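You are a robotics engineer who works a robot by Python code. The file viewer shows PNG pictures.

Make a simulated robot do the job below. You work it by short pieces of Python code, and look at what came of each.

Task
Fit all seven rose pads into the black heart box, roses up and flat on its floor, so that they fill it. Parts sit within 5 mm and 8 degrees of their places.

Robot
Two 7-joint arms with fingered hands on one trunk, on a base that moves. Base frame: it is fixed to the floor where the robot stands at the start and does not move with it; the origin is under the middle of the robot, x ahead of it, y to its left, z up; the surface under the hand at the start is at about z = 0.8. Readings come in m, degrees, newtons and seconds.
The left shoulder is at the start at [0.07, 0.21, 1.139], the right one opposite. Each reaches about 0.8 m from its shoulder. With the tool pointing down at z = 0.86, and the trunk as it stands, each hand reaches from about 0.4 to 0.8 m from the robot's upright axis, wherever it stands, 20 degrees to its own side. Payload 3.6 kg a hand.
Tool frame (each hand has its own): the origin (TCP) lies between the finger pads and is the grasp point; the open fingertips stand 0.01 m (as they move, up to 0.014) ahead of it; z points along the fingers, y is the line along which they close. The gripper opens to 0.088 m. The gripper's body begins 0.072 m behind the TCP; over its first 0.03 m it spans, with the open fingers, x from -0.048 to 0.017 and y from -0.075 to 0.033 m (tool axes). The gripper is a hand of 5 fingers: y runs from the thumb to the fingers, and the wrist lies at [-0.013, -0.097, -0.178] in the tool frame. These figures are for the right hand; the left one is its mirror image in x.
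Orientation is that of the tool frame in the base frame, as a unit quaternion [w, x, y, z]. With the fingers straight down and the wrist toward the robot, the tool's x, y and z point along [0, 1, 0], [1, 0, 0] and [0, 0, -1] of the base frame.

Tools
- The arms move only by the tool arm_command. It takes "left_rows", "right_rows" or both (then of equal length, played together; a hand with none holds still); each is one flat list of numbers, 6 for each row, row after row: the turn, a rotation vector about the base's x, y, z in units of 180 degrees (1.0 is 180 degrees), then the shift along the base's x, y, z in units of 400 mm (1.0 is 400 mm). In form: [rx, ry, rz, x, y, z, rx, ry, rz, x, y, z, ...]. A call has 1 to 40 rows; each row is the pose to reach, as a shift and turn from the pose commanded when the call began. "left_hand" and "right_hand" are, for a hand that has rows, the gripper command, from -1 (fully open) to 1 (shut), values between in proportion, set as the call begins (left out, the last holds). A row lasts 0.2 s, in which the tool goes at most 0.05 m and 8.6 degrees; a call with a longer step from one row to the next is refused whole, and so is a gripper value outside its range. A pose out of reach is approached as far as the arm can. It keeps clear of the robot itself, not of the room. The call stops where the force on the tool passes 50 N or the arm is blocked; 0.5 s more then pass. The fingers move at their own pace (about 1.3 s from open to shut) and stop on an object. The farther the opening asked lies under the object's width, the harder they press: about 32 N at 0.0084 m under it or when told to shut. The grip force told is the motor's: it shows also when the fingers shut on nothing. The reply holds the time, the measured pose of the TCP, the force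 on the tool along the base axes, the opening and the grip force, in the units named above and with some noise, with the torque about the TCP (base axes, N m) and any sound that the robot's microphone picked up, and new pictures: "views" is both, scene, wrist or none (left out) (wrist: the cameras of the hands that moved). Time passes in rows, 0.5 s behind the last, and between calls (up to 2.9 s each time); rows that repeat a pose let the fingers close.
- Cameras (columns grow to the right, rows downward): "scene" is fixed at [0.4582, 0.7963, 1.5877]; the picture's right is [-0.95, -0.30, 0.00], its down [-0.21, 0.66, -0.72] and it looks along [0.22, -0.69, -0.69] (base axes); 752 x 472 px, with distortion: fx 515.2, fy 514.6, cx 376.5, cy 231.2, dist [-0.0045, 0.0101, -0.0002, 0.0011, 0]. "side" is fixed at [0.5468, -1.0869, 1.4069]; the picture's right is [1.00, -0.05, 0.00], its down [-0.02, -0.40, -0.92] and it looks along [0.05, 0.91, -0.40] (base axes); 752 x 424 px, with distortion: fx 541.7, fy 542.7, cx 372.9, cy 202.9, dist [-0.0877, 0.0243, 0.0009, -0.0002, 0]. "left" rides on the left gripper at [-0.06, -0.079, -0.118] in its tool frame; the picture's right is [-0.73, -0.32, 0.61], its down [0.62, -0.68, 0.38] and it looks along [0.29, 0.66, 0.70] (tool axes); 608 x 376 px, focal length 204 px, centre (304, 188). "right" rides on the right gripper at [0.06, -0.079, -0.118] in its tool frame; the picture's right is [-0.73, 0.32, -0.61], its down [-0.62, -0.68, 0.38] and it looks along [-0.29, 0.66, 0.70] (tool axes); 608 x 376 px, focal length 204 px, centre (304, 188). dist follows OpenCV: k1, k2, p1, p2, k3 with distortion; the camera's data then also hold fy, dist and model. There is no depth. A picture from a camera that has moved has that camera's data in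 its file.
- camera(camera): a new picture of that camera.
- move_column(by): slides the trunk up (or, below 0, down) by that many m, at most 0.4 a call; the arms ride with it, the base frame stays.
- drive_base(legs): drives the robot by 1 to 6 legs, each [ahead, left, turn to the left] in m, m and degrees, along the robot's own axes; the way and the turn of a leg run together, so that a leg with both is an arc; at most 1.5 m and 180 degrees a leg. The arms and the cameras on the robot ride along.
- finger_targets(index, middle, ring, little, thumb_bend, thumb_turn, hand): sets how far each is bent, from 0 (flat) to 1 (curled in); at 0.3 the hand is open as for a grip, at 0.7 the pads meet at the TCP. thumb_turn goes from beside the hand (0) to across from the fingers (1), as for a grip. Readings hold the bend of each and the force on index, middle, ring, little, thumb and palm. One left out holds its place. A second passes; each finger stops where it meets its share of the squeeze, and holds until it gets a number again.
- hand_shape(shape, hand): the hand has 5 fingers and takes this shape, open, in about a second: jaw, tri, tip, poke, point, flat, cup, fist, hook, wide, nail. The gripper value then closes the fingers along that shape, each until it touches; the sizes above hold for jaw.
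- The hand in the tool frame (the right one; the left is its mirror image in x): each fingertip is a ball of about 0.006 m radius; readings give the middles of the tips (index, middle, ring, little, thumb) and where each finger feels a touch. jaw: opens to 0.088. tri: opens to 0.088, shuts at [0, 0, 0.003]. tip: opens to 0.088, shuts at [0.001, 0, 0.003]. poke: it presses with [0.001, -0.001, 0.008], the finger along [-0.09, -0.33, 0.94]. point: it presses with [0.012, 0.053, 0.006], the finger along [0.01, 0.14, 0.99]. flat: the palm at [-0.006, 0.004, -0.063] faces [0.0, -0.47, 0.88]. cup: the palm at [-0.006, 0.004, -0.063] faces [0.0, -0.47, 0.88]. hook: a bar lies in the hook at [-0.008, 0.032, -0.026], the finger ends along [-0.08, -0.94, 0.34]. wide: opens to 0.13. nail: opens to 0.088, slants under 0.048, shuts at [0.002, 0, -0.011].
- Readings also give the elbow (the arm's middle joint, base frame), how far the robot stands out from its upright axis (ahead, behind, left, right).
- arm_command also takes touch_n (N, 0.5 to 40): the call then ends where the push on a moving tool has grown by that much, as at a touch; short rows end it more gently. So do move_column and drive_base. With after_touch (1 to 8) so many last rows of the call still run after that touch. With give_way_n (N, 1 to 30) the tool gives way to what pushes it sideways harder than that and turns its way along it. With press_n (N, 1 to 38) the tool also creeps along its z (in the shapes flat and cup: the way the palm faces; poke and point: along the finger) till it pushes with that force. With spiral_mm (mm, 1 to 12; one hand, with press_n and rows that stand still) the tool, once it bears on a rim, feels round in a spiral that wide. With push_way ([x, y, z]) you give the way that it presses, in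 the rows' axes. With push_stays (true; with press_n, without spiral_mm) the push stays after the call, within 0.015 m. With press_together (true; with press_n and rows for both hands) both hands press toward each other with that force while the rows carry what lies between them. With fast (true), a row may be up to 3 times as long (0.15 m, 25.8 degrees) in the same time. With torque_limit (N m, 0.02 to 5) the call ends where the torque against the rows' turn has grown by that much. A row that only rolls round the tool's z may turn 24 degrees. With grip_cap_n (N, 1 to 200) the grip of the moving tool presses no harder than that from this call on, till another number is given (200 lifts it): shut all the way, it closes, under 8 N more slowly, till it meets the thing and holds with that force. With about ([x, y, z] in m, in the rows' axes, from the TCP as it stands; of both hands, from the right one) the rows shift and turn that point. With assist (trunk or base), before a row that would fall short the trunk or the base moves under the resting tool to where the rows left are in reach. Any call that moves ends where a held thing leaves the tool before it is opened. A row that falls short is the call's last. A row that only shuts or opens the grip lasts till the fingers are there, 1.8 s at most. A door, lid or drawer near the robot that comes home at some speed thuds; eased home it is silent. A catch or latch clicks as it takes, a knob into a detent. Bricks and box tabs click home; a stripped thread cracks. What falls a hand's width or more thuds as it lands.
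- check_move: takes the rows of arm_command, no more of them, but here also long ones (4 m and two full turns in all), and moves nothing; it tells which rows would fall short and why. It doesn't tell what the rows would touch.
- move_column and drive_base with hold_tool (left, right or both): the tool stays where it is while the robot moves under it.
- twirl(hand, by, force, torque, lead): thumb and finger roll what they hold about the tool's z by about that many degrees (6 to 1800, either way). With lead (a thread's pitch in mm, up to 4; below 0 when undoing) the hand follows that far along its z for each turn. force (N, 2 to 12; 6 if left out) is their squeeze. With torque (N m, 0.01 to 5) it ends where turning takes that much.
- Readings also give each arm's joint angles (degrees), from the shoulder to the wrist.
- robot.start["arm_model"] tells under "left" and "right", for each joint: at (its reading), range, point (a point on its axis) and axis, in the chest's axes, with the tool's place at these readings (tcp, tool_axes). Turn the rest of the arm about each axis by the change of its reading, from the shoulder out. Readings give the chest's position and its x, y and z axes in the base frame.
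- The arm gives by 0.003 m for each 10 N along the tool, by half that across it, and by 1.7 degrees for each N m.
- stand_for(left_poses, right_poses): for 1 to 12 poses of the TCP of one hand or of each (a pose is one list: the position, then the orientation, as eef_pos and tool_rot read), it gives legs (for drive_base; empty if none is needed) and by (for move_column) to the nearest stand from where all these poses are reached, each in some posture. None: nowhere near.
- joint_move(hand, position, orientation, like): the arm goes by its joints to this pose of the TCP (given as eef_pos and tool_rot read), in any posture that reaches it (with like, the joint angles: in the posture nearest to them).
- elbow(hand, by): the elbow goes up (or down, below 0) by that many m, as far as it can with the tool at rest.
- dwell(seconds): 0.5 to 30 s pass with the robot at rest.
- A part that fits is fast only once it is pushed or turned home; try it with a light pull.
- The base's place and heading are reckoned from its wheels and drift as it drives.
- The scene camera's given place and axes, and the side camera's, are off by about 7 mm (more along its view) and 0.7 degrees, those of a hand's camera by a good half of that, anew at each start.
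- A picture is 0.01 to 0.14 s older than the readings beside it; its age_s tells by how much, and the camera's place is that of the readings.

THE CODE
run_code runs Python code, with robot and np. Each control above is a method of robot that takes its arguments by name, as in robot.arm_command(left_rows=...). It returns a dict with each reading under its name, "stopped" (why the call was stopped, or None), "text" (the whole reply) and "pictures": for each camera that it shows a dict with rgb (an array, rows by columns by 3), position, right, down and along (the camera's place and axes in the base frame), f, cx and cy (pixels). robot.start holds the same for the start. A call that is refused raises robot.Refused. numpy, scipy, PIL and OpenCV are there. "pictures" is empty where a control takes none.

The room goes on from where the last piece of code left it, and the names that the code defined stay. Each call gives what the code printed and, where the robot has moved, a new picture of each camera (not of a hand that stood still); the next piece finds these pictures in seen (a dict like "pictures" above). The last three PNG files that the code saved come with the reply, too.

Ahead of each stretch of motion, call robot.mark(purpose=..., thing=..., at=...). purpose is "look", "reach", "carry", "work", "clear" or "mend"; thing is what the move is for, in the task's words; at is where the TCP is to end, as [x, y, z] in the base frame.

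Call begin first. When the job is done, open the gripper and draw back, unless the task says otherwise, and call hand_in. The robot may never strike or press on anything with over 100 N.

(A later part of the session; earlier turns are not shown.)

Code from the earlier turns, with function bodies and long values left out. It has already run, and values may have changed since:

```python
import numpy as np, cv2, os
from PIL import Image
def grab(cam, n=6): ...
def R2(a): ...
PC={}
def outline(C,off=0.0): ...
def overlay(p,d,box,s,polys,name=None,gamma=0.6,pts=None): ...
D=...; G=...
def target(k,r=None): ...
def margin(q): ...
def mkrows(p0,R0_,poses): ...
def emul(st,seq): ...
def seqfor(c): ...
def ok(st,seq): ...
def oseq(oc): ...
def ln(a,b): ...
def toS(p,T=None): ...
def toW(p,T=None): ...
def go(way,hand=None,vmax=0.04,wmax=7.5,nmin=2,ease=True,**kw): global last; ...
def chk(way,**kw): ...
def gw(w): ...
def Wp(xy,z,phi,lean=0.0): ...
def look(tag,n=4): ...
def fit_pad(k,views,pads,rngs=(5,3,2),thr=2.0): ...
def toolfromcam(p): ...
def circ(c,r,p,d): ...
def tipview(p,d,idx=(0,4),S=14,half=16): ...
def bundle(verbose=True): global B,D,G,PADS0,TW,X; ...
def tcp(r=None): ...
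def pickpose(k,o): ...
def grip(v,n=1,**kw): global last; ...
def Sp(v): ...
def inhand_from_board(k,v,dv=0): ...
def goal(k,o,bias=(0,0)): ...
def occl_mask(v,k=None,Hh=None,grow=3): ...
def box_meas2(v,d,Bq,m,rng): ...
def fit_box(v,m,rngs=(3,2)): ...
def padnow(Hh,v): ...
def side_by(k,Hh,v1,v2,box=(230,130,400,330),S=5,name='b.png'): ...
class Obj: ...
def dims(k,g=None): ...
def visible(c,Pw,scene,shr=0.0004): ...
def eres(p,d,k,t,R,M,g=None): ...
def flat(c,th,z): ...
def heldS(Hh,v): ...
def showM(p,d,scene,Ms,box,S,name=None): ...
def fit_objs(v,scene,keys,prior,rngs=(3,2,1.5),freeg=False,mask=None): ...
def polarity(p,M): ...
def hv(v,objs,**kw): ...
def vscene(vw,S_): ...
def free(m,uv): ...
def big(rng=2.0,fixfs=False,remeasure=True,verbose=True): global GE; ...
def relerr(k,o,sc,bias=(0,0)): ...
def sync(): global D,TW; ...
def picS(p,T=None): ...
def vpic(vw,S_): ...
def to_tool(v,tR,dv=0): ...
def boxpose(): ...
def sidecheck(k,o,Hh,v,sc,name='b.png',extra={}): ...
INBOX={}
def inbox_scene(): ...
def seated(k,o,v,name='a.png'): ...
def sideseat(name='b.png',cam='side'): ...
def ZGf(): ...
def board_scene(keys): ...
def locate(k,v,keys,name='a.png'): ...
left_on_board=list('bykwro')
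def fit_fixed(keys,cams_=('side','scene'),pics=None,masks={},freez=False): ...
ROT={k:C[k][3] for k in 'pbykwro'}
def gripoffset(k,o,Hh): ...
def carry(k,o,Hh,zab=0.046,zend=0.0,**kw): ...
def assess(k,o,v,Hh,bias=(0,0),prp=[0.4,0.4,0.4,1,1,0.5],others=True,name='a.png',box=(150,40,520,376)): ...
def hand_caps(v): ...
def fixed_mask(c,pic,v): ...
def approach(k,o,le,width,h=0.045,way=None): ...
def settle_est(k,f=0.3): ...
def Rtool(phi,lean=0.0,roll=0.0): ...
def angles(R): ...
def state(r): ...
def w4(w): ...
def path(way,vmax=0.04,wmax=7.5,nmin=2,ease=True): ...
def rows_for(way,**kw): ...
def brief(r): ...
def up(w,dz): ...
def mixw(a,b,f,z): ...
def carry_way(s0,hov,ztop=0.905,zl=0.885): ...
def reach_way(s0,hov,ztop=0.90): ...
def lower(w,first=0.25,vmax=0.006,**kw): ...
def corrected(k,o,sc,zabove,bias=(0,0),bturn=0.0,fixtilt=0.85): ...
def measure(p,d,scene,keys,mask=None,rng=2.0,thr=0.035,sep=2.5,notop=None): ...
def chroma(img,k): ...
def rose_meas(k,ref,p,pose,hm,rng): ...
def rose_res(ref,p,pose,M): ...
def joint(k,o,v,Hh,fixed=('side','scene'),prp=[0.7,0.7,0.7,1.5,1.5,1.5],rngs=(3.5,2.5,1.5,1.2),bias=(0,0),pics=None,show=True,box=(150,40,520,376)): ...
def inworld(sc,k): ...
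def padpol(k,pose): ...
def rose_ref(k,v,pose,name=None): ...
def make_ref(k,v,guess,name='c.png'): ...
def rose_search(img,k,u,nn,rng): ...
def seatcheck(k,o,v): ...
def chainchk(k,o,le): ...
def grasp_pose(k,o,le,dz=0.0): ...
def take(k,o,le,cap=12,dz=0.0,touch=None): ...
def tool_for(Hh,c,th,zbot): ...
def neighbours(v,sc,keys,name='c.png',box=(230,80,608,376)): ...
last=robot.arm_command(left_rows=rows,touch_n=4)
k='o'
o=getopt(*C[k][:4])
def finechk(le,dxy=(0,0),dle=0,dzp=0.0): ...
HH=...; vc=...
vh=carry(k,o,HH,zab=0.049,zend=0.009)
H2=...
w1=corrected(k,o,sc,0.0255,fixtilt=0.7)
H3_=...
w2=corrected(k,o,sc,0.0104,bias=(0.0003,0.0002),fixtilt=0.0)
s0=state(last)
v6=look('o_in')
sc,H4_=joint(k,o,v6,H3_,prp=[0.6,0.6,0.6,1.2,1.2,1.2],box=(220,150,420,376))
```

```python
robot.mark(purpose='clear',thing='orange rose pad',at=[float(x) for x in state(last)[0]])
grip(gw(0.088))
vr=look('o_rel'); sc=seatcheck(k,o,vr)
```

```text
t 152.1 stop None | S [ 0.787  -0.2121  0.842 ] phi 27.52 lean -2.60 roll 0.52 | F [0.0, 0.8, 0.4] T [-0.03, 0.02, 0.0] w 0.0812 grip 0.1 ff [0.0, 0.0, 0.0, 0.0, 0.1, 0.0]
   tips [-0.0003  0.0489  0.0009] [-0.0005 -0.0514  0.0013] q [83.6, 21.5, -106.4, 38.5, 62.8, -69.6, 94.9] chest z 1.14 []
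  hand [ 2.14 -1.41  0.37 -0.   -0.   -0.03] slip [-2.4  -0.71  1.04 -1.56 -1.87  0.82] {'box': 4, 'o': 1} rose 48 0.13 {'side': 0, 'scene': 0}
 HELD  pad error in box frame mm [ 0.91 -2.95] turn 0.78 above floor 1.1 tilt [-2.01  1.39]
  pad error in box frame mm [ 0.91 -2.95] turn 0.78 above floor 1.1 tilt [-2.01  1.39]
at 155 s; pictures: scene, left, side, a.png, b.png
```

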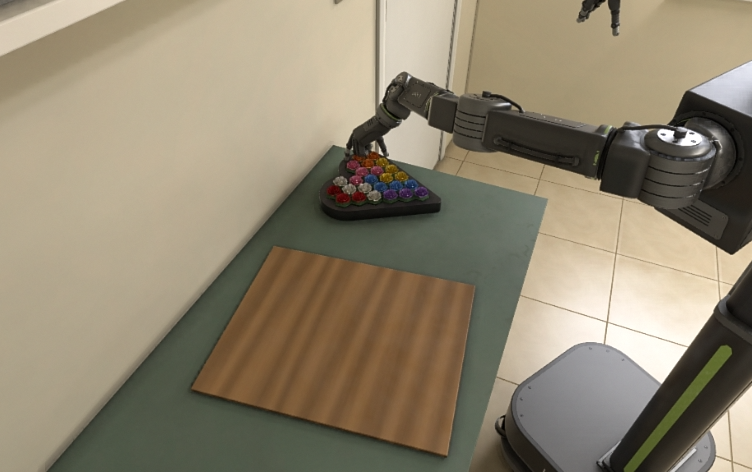

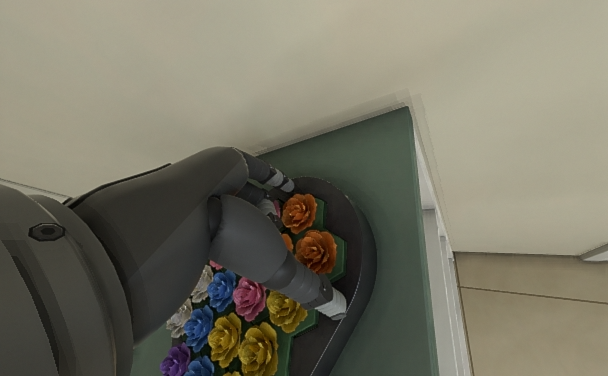

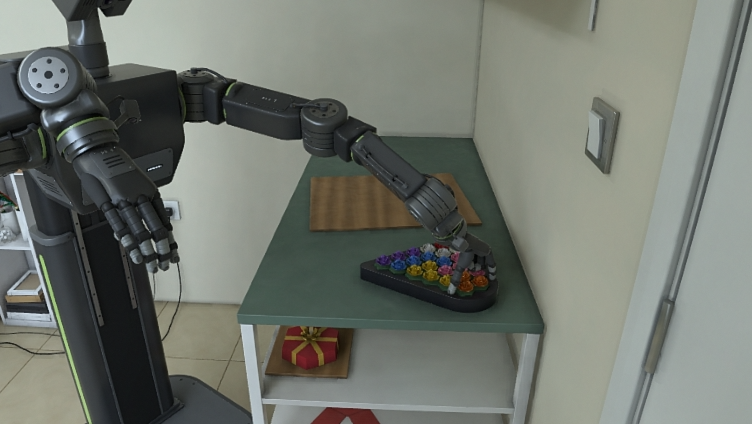

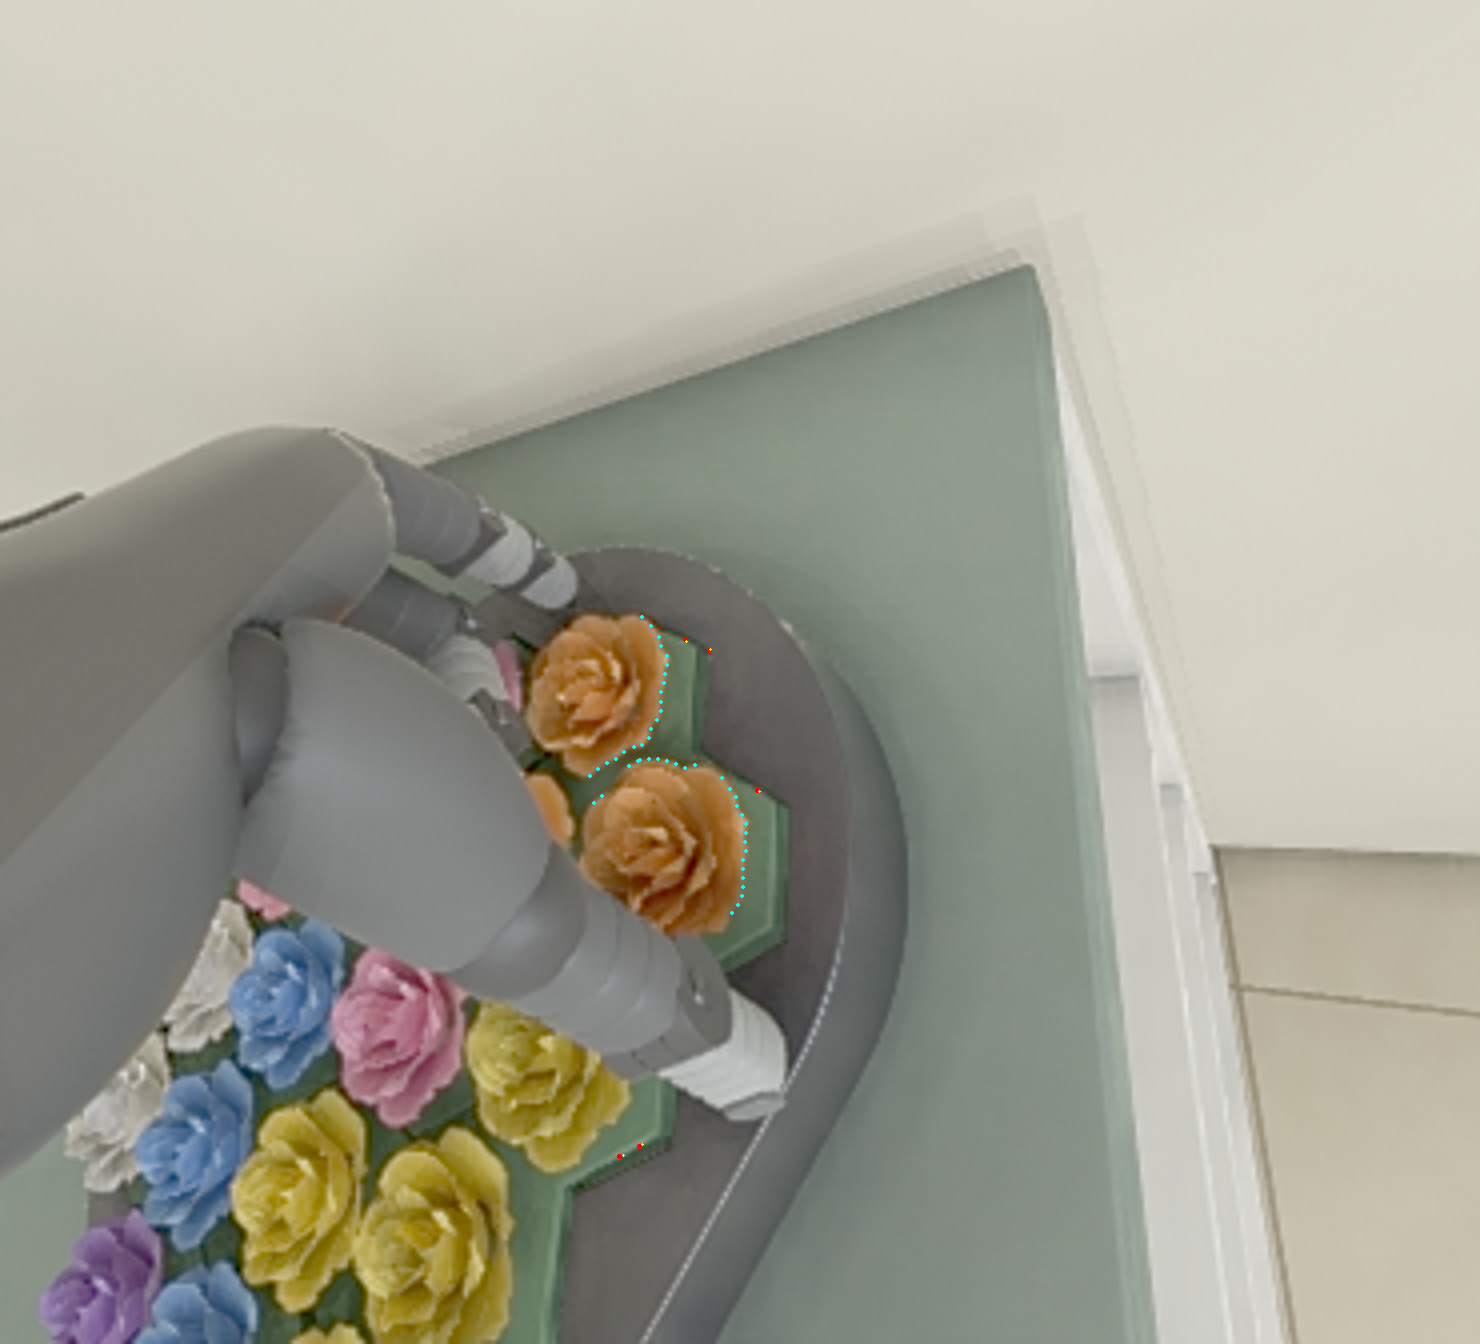

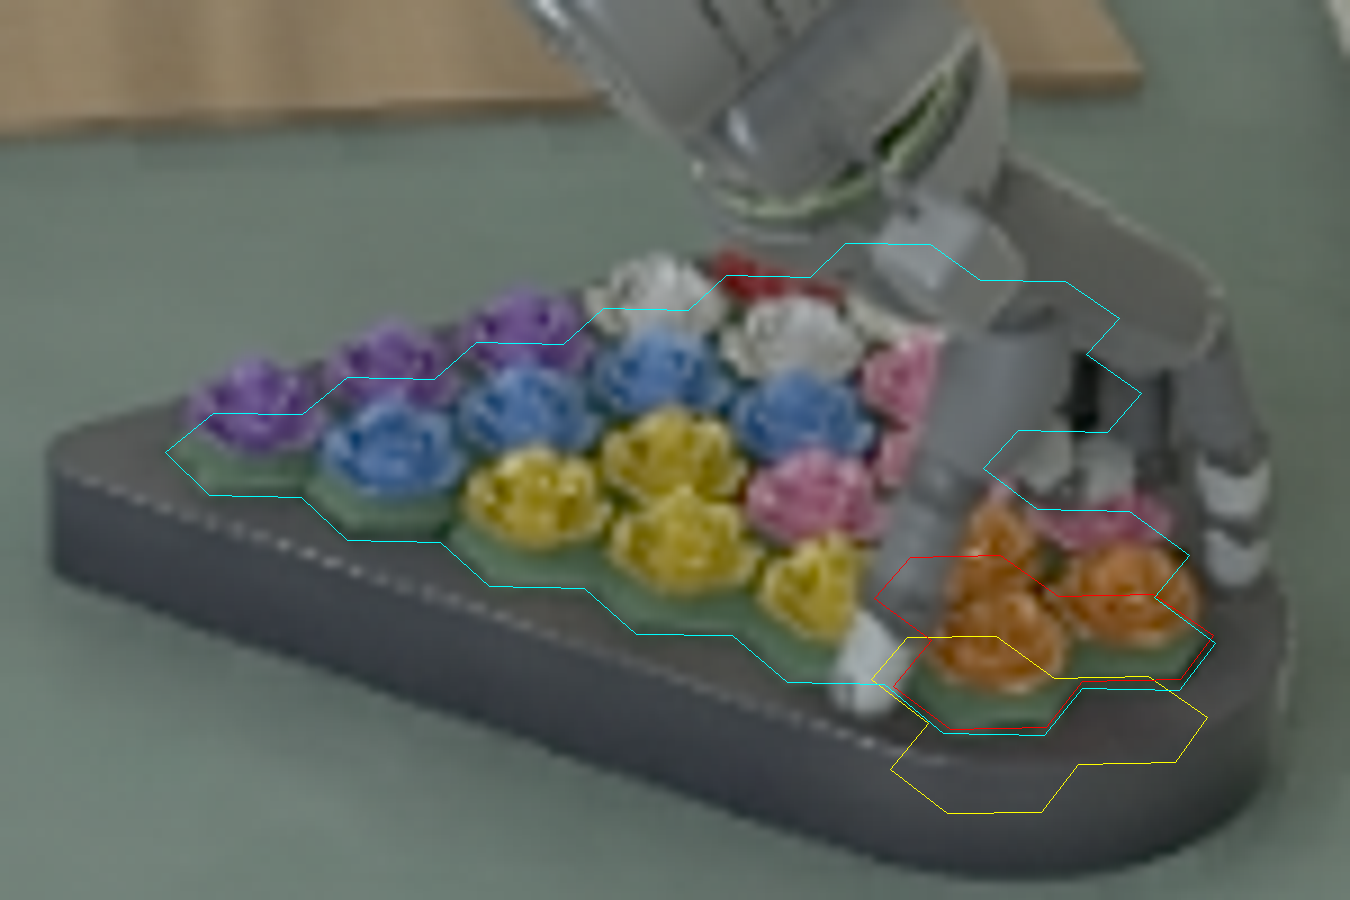

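```python
INBOX['o']=dict(c=target('o')[0].copy(),th=60.0)
s0=state(last); end=(np.array([0.68,0.0,0.99]),0.0,5.0,0.0)
way=[mixw(s0,end,0,0.868),mixw(s0,end,0.08,0.905),mixw(s0,end,0.5,0.965),end]
if chk(way):
    robot.mark(purpose='clear',thing='black heart box',at=[float(x) for x in end[0]])
    go(way,hand=-1.0)
    vf=look('final',8)
    sideseat(); sideseat('c.png','scene')
    im=Image.fromarray(np.asarray(vf['rgb']).clip(0,255).astype(np.uint8)); im.crop((280,80,560,376)).resize((1120,1184),Image.LANCZOS).save('a.png')
```

```text
10 every row is in reach
t 159.4 stop None | S [ 0.6801 -0.0065  0.9893] phi -0.11 lean 4.72 roll -0.17 | F [0.6, -0.1, -0.1] T [0.01, -0.02, 0.0] w 0.0812 grip 0.1 ff [0.0, 0.0, 0.1, 0.0, 0.0, 0.0]
   tips [-0.0003  0.0489  0.0009] [-0.0005 -0.0514  0.0013] q [126.3, 75.9, -126.5, 114.5, 59.8, -80.1, 76.6] chest z 1.1442 []
at 162 s; pictures: scene, left, side, b.png, c.png, a.png
```

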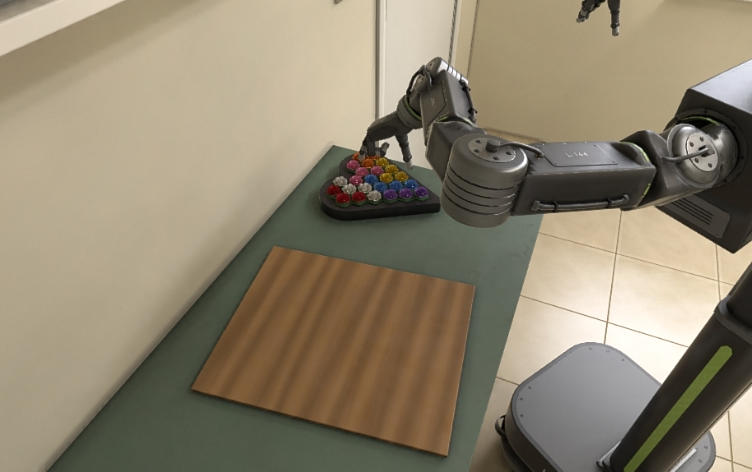

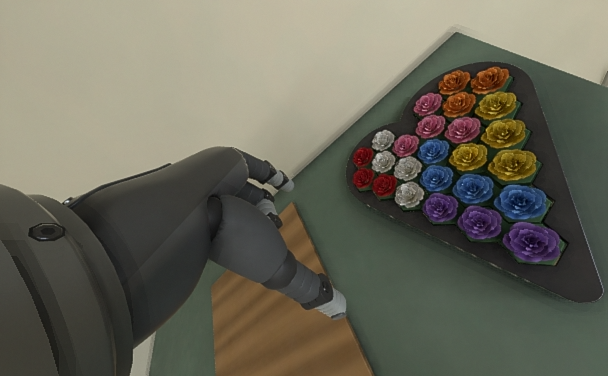

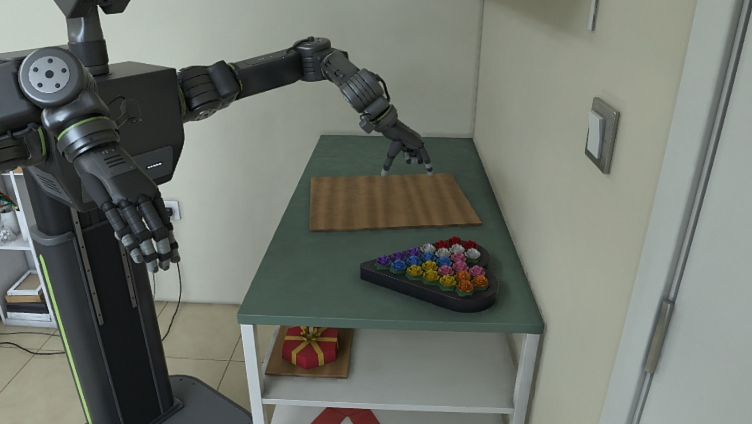

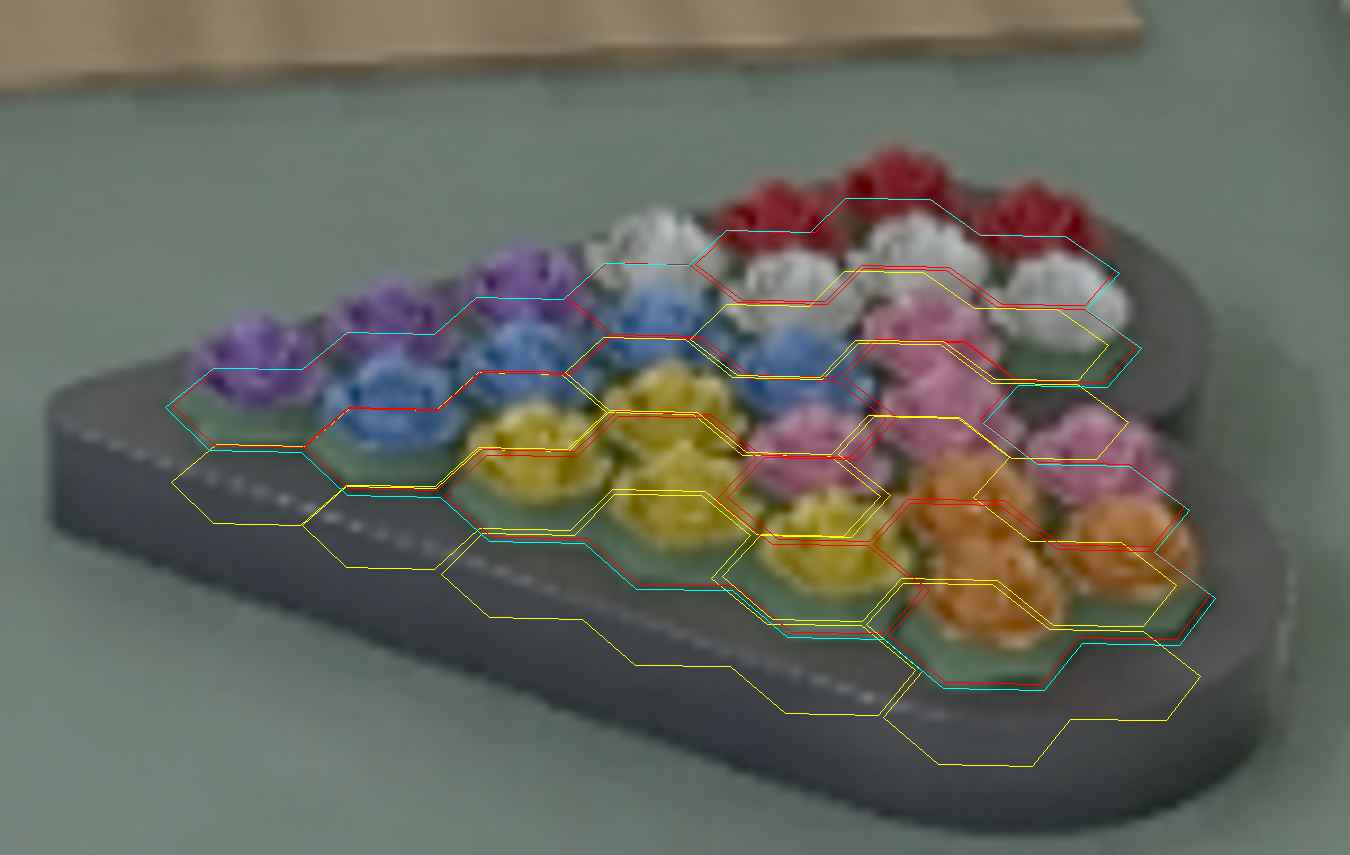

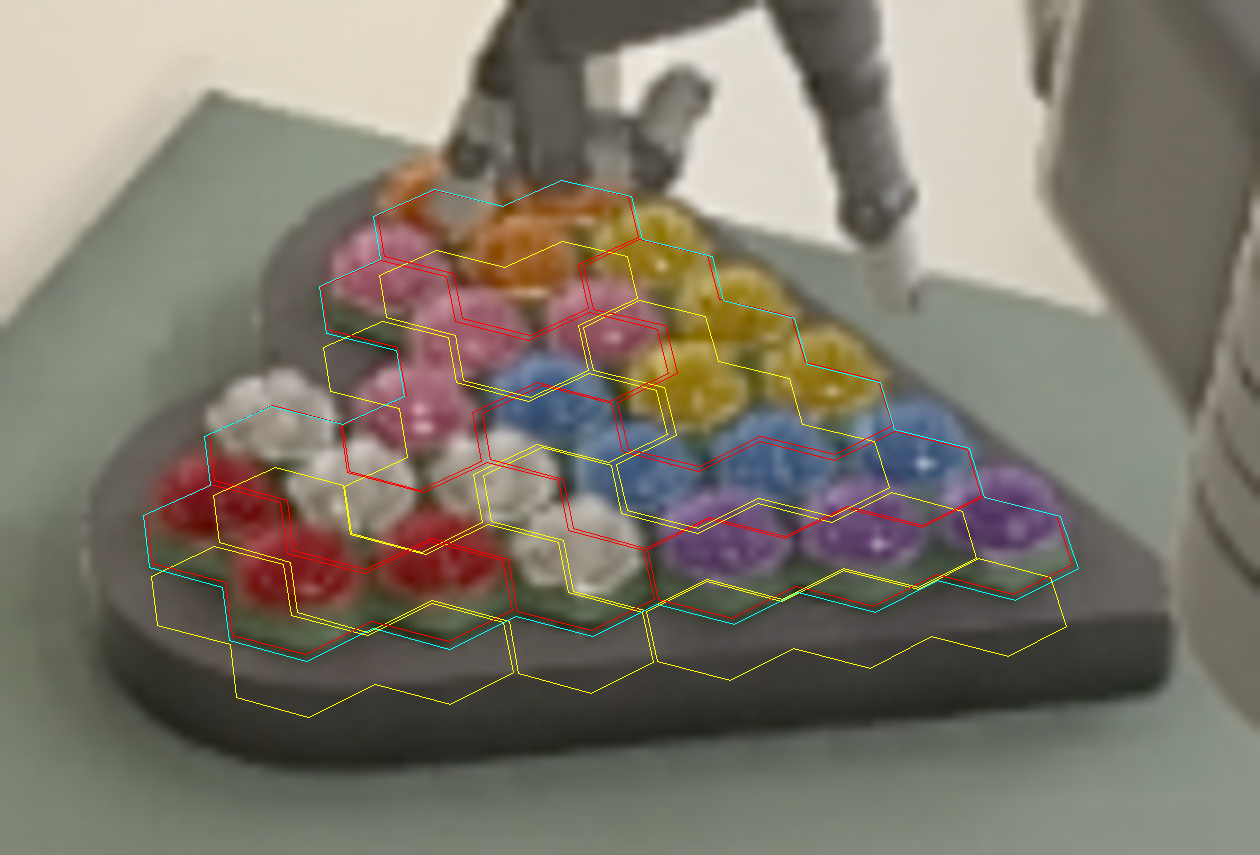

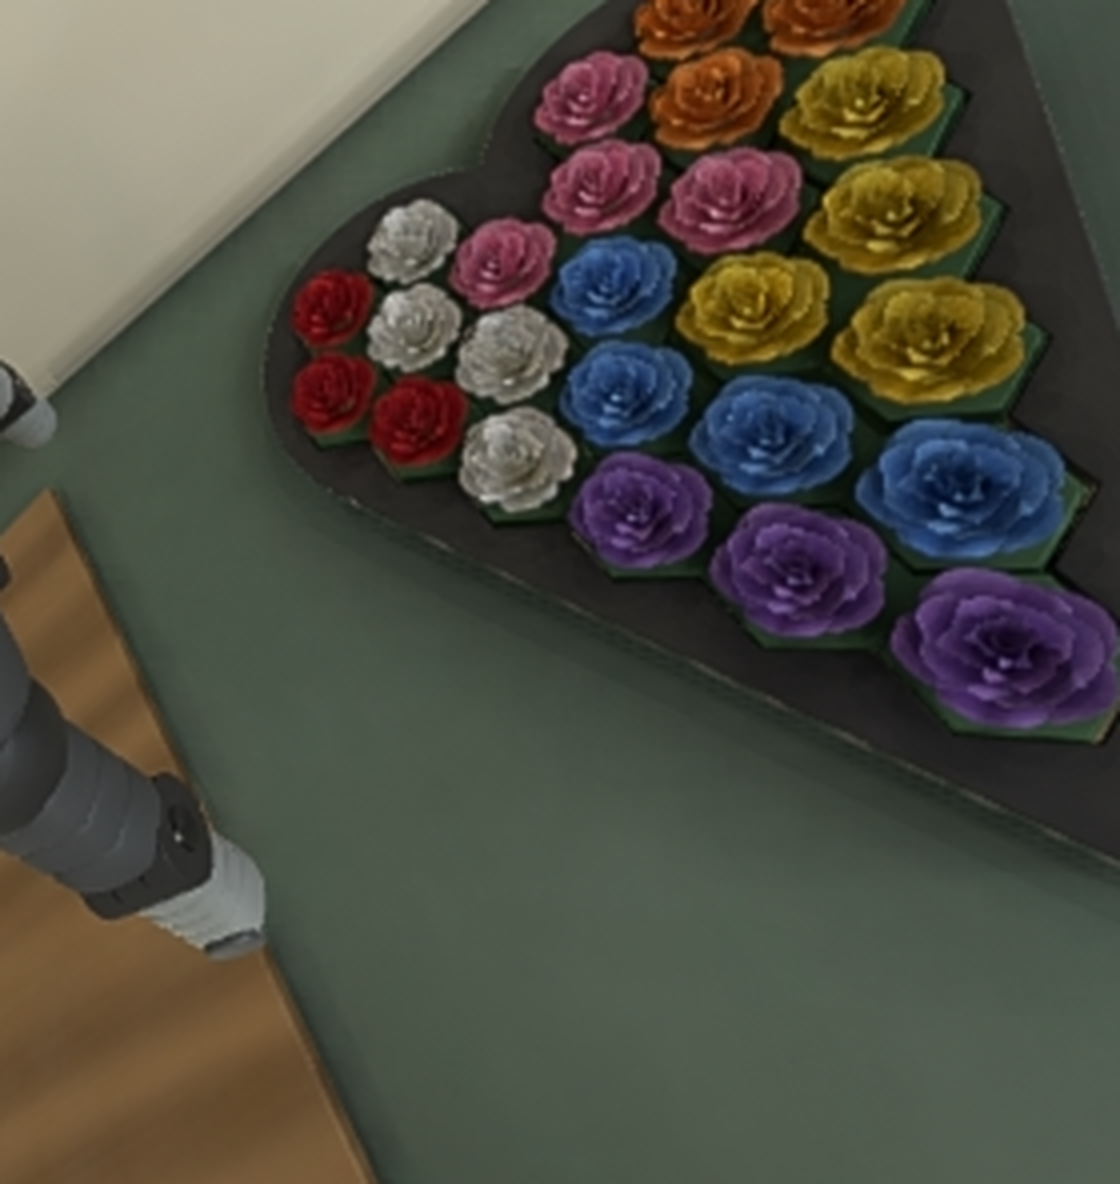

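```python
for a in INBOX: INBOX[a]=dict(c=target(a)[0].copy(),th=float(ROT[a]))
scn={'box':boxpose()}; scn.update(inbox_scene())
s1,M1=fit_objs(vf,scn,['box'],{'box':[3,3,1.5,0.2,0.2,0.5]},rngs=(3,2,1.5))
tb,Rb=s1['box']; pol=[]
for a in INBOX:
    O=outline(PC[a]['L'],G['off']); P=np.c_[O@R2(ROT[a]).T+target(a)[0],np.full(len(O),G['h'])]@Rb.T+tb; pol.append((P,'red'))
overlay(picS(vf),D['left'],(340,50,608,310),5,pol,'a.png',gamma=0.5)
print(last['right_gripper_width'],last['right_eef_pos'],last['left_eef_pos'])
```

```text
box 30 d [-0.45 -1.83 -1.96  0.06  0.12 -0.17] sd [0.15 0.27 0.85 0.18 0.24 0.09] med px 0.36
0.0877 [0.3198, -0.5238, 1.1064] [0.6807, -0.0002, 0.9904]
at 162 s; pictures: a.png
```

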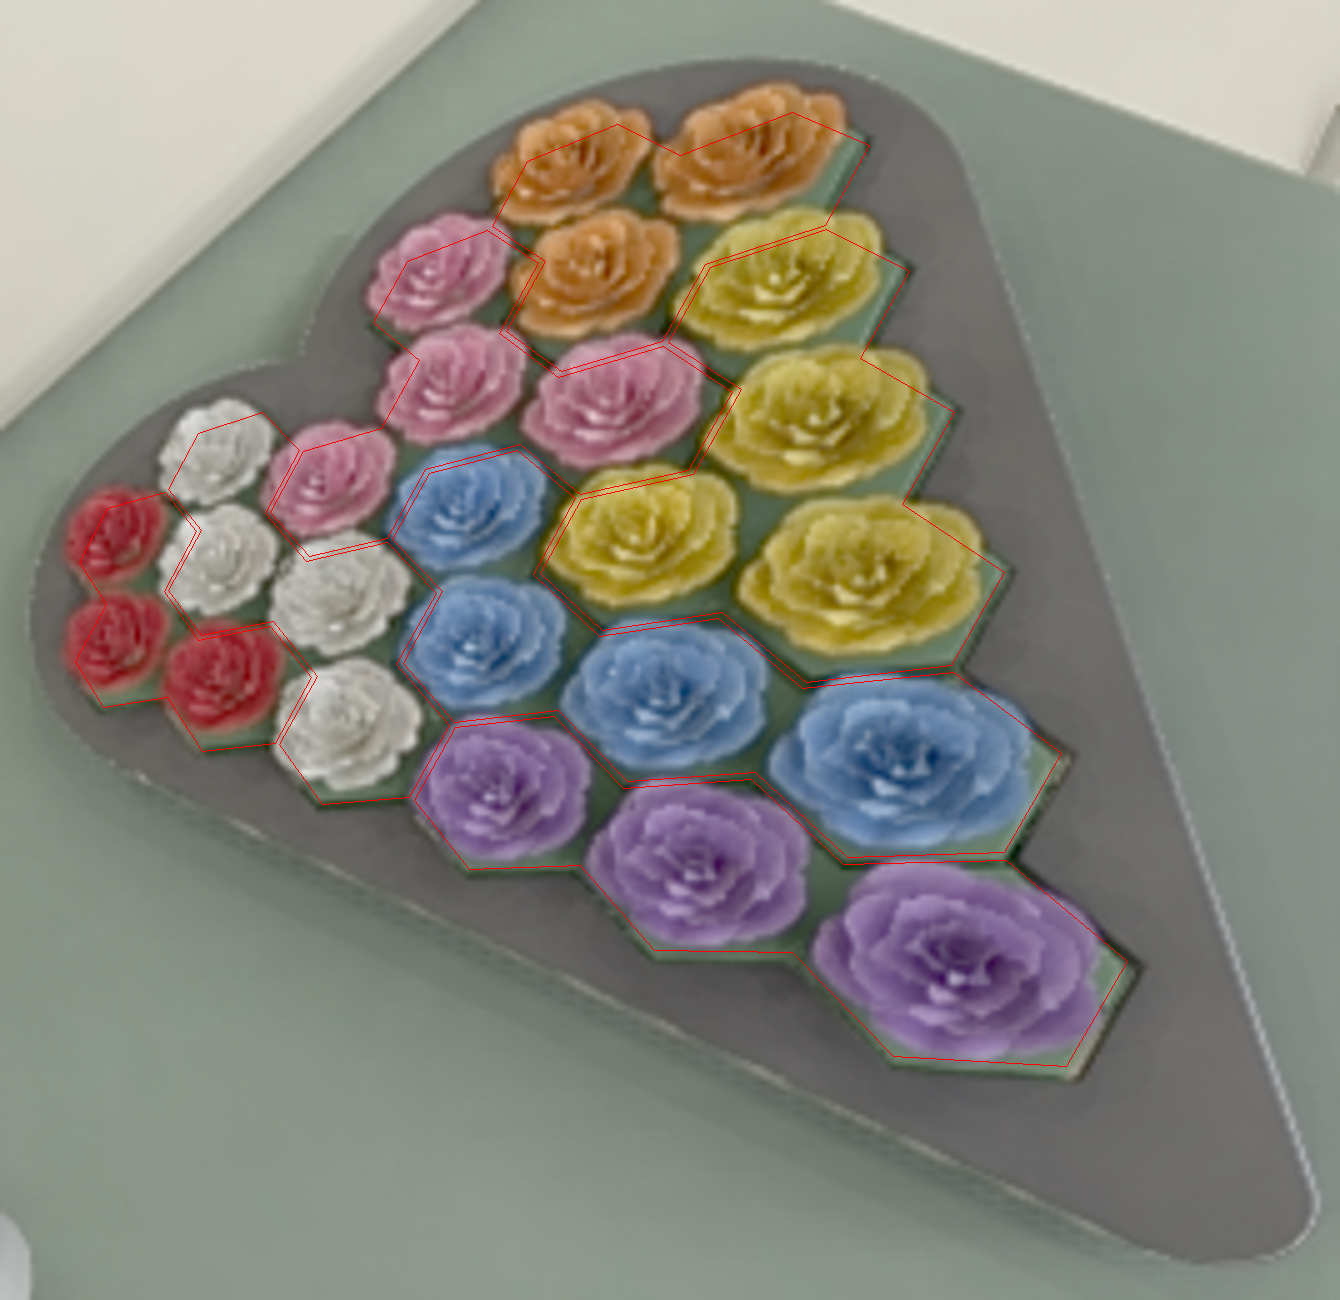

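Request:
hand_in()

```text
Handed in.
```

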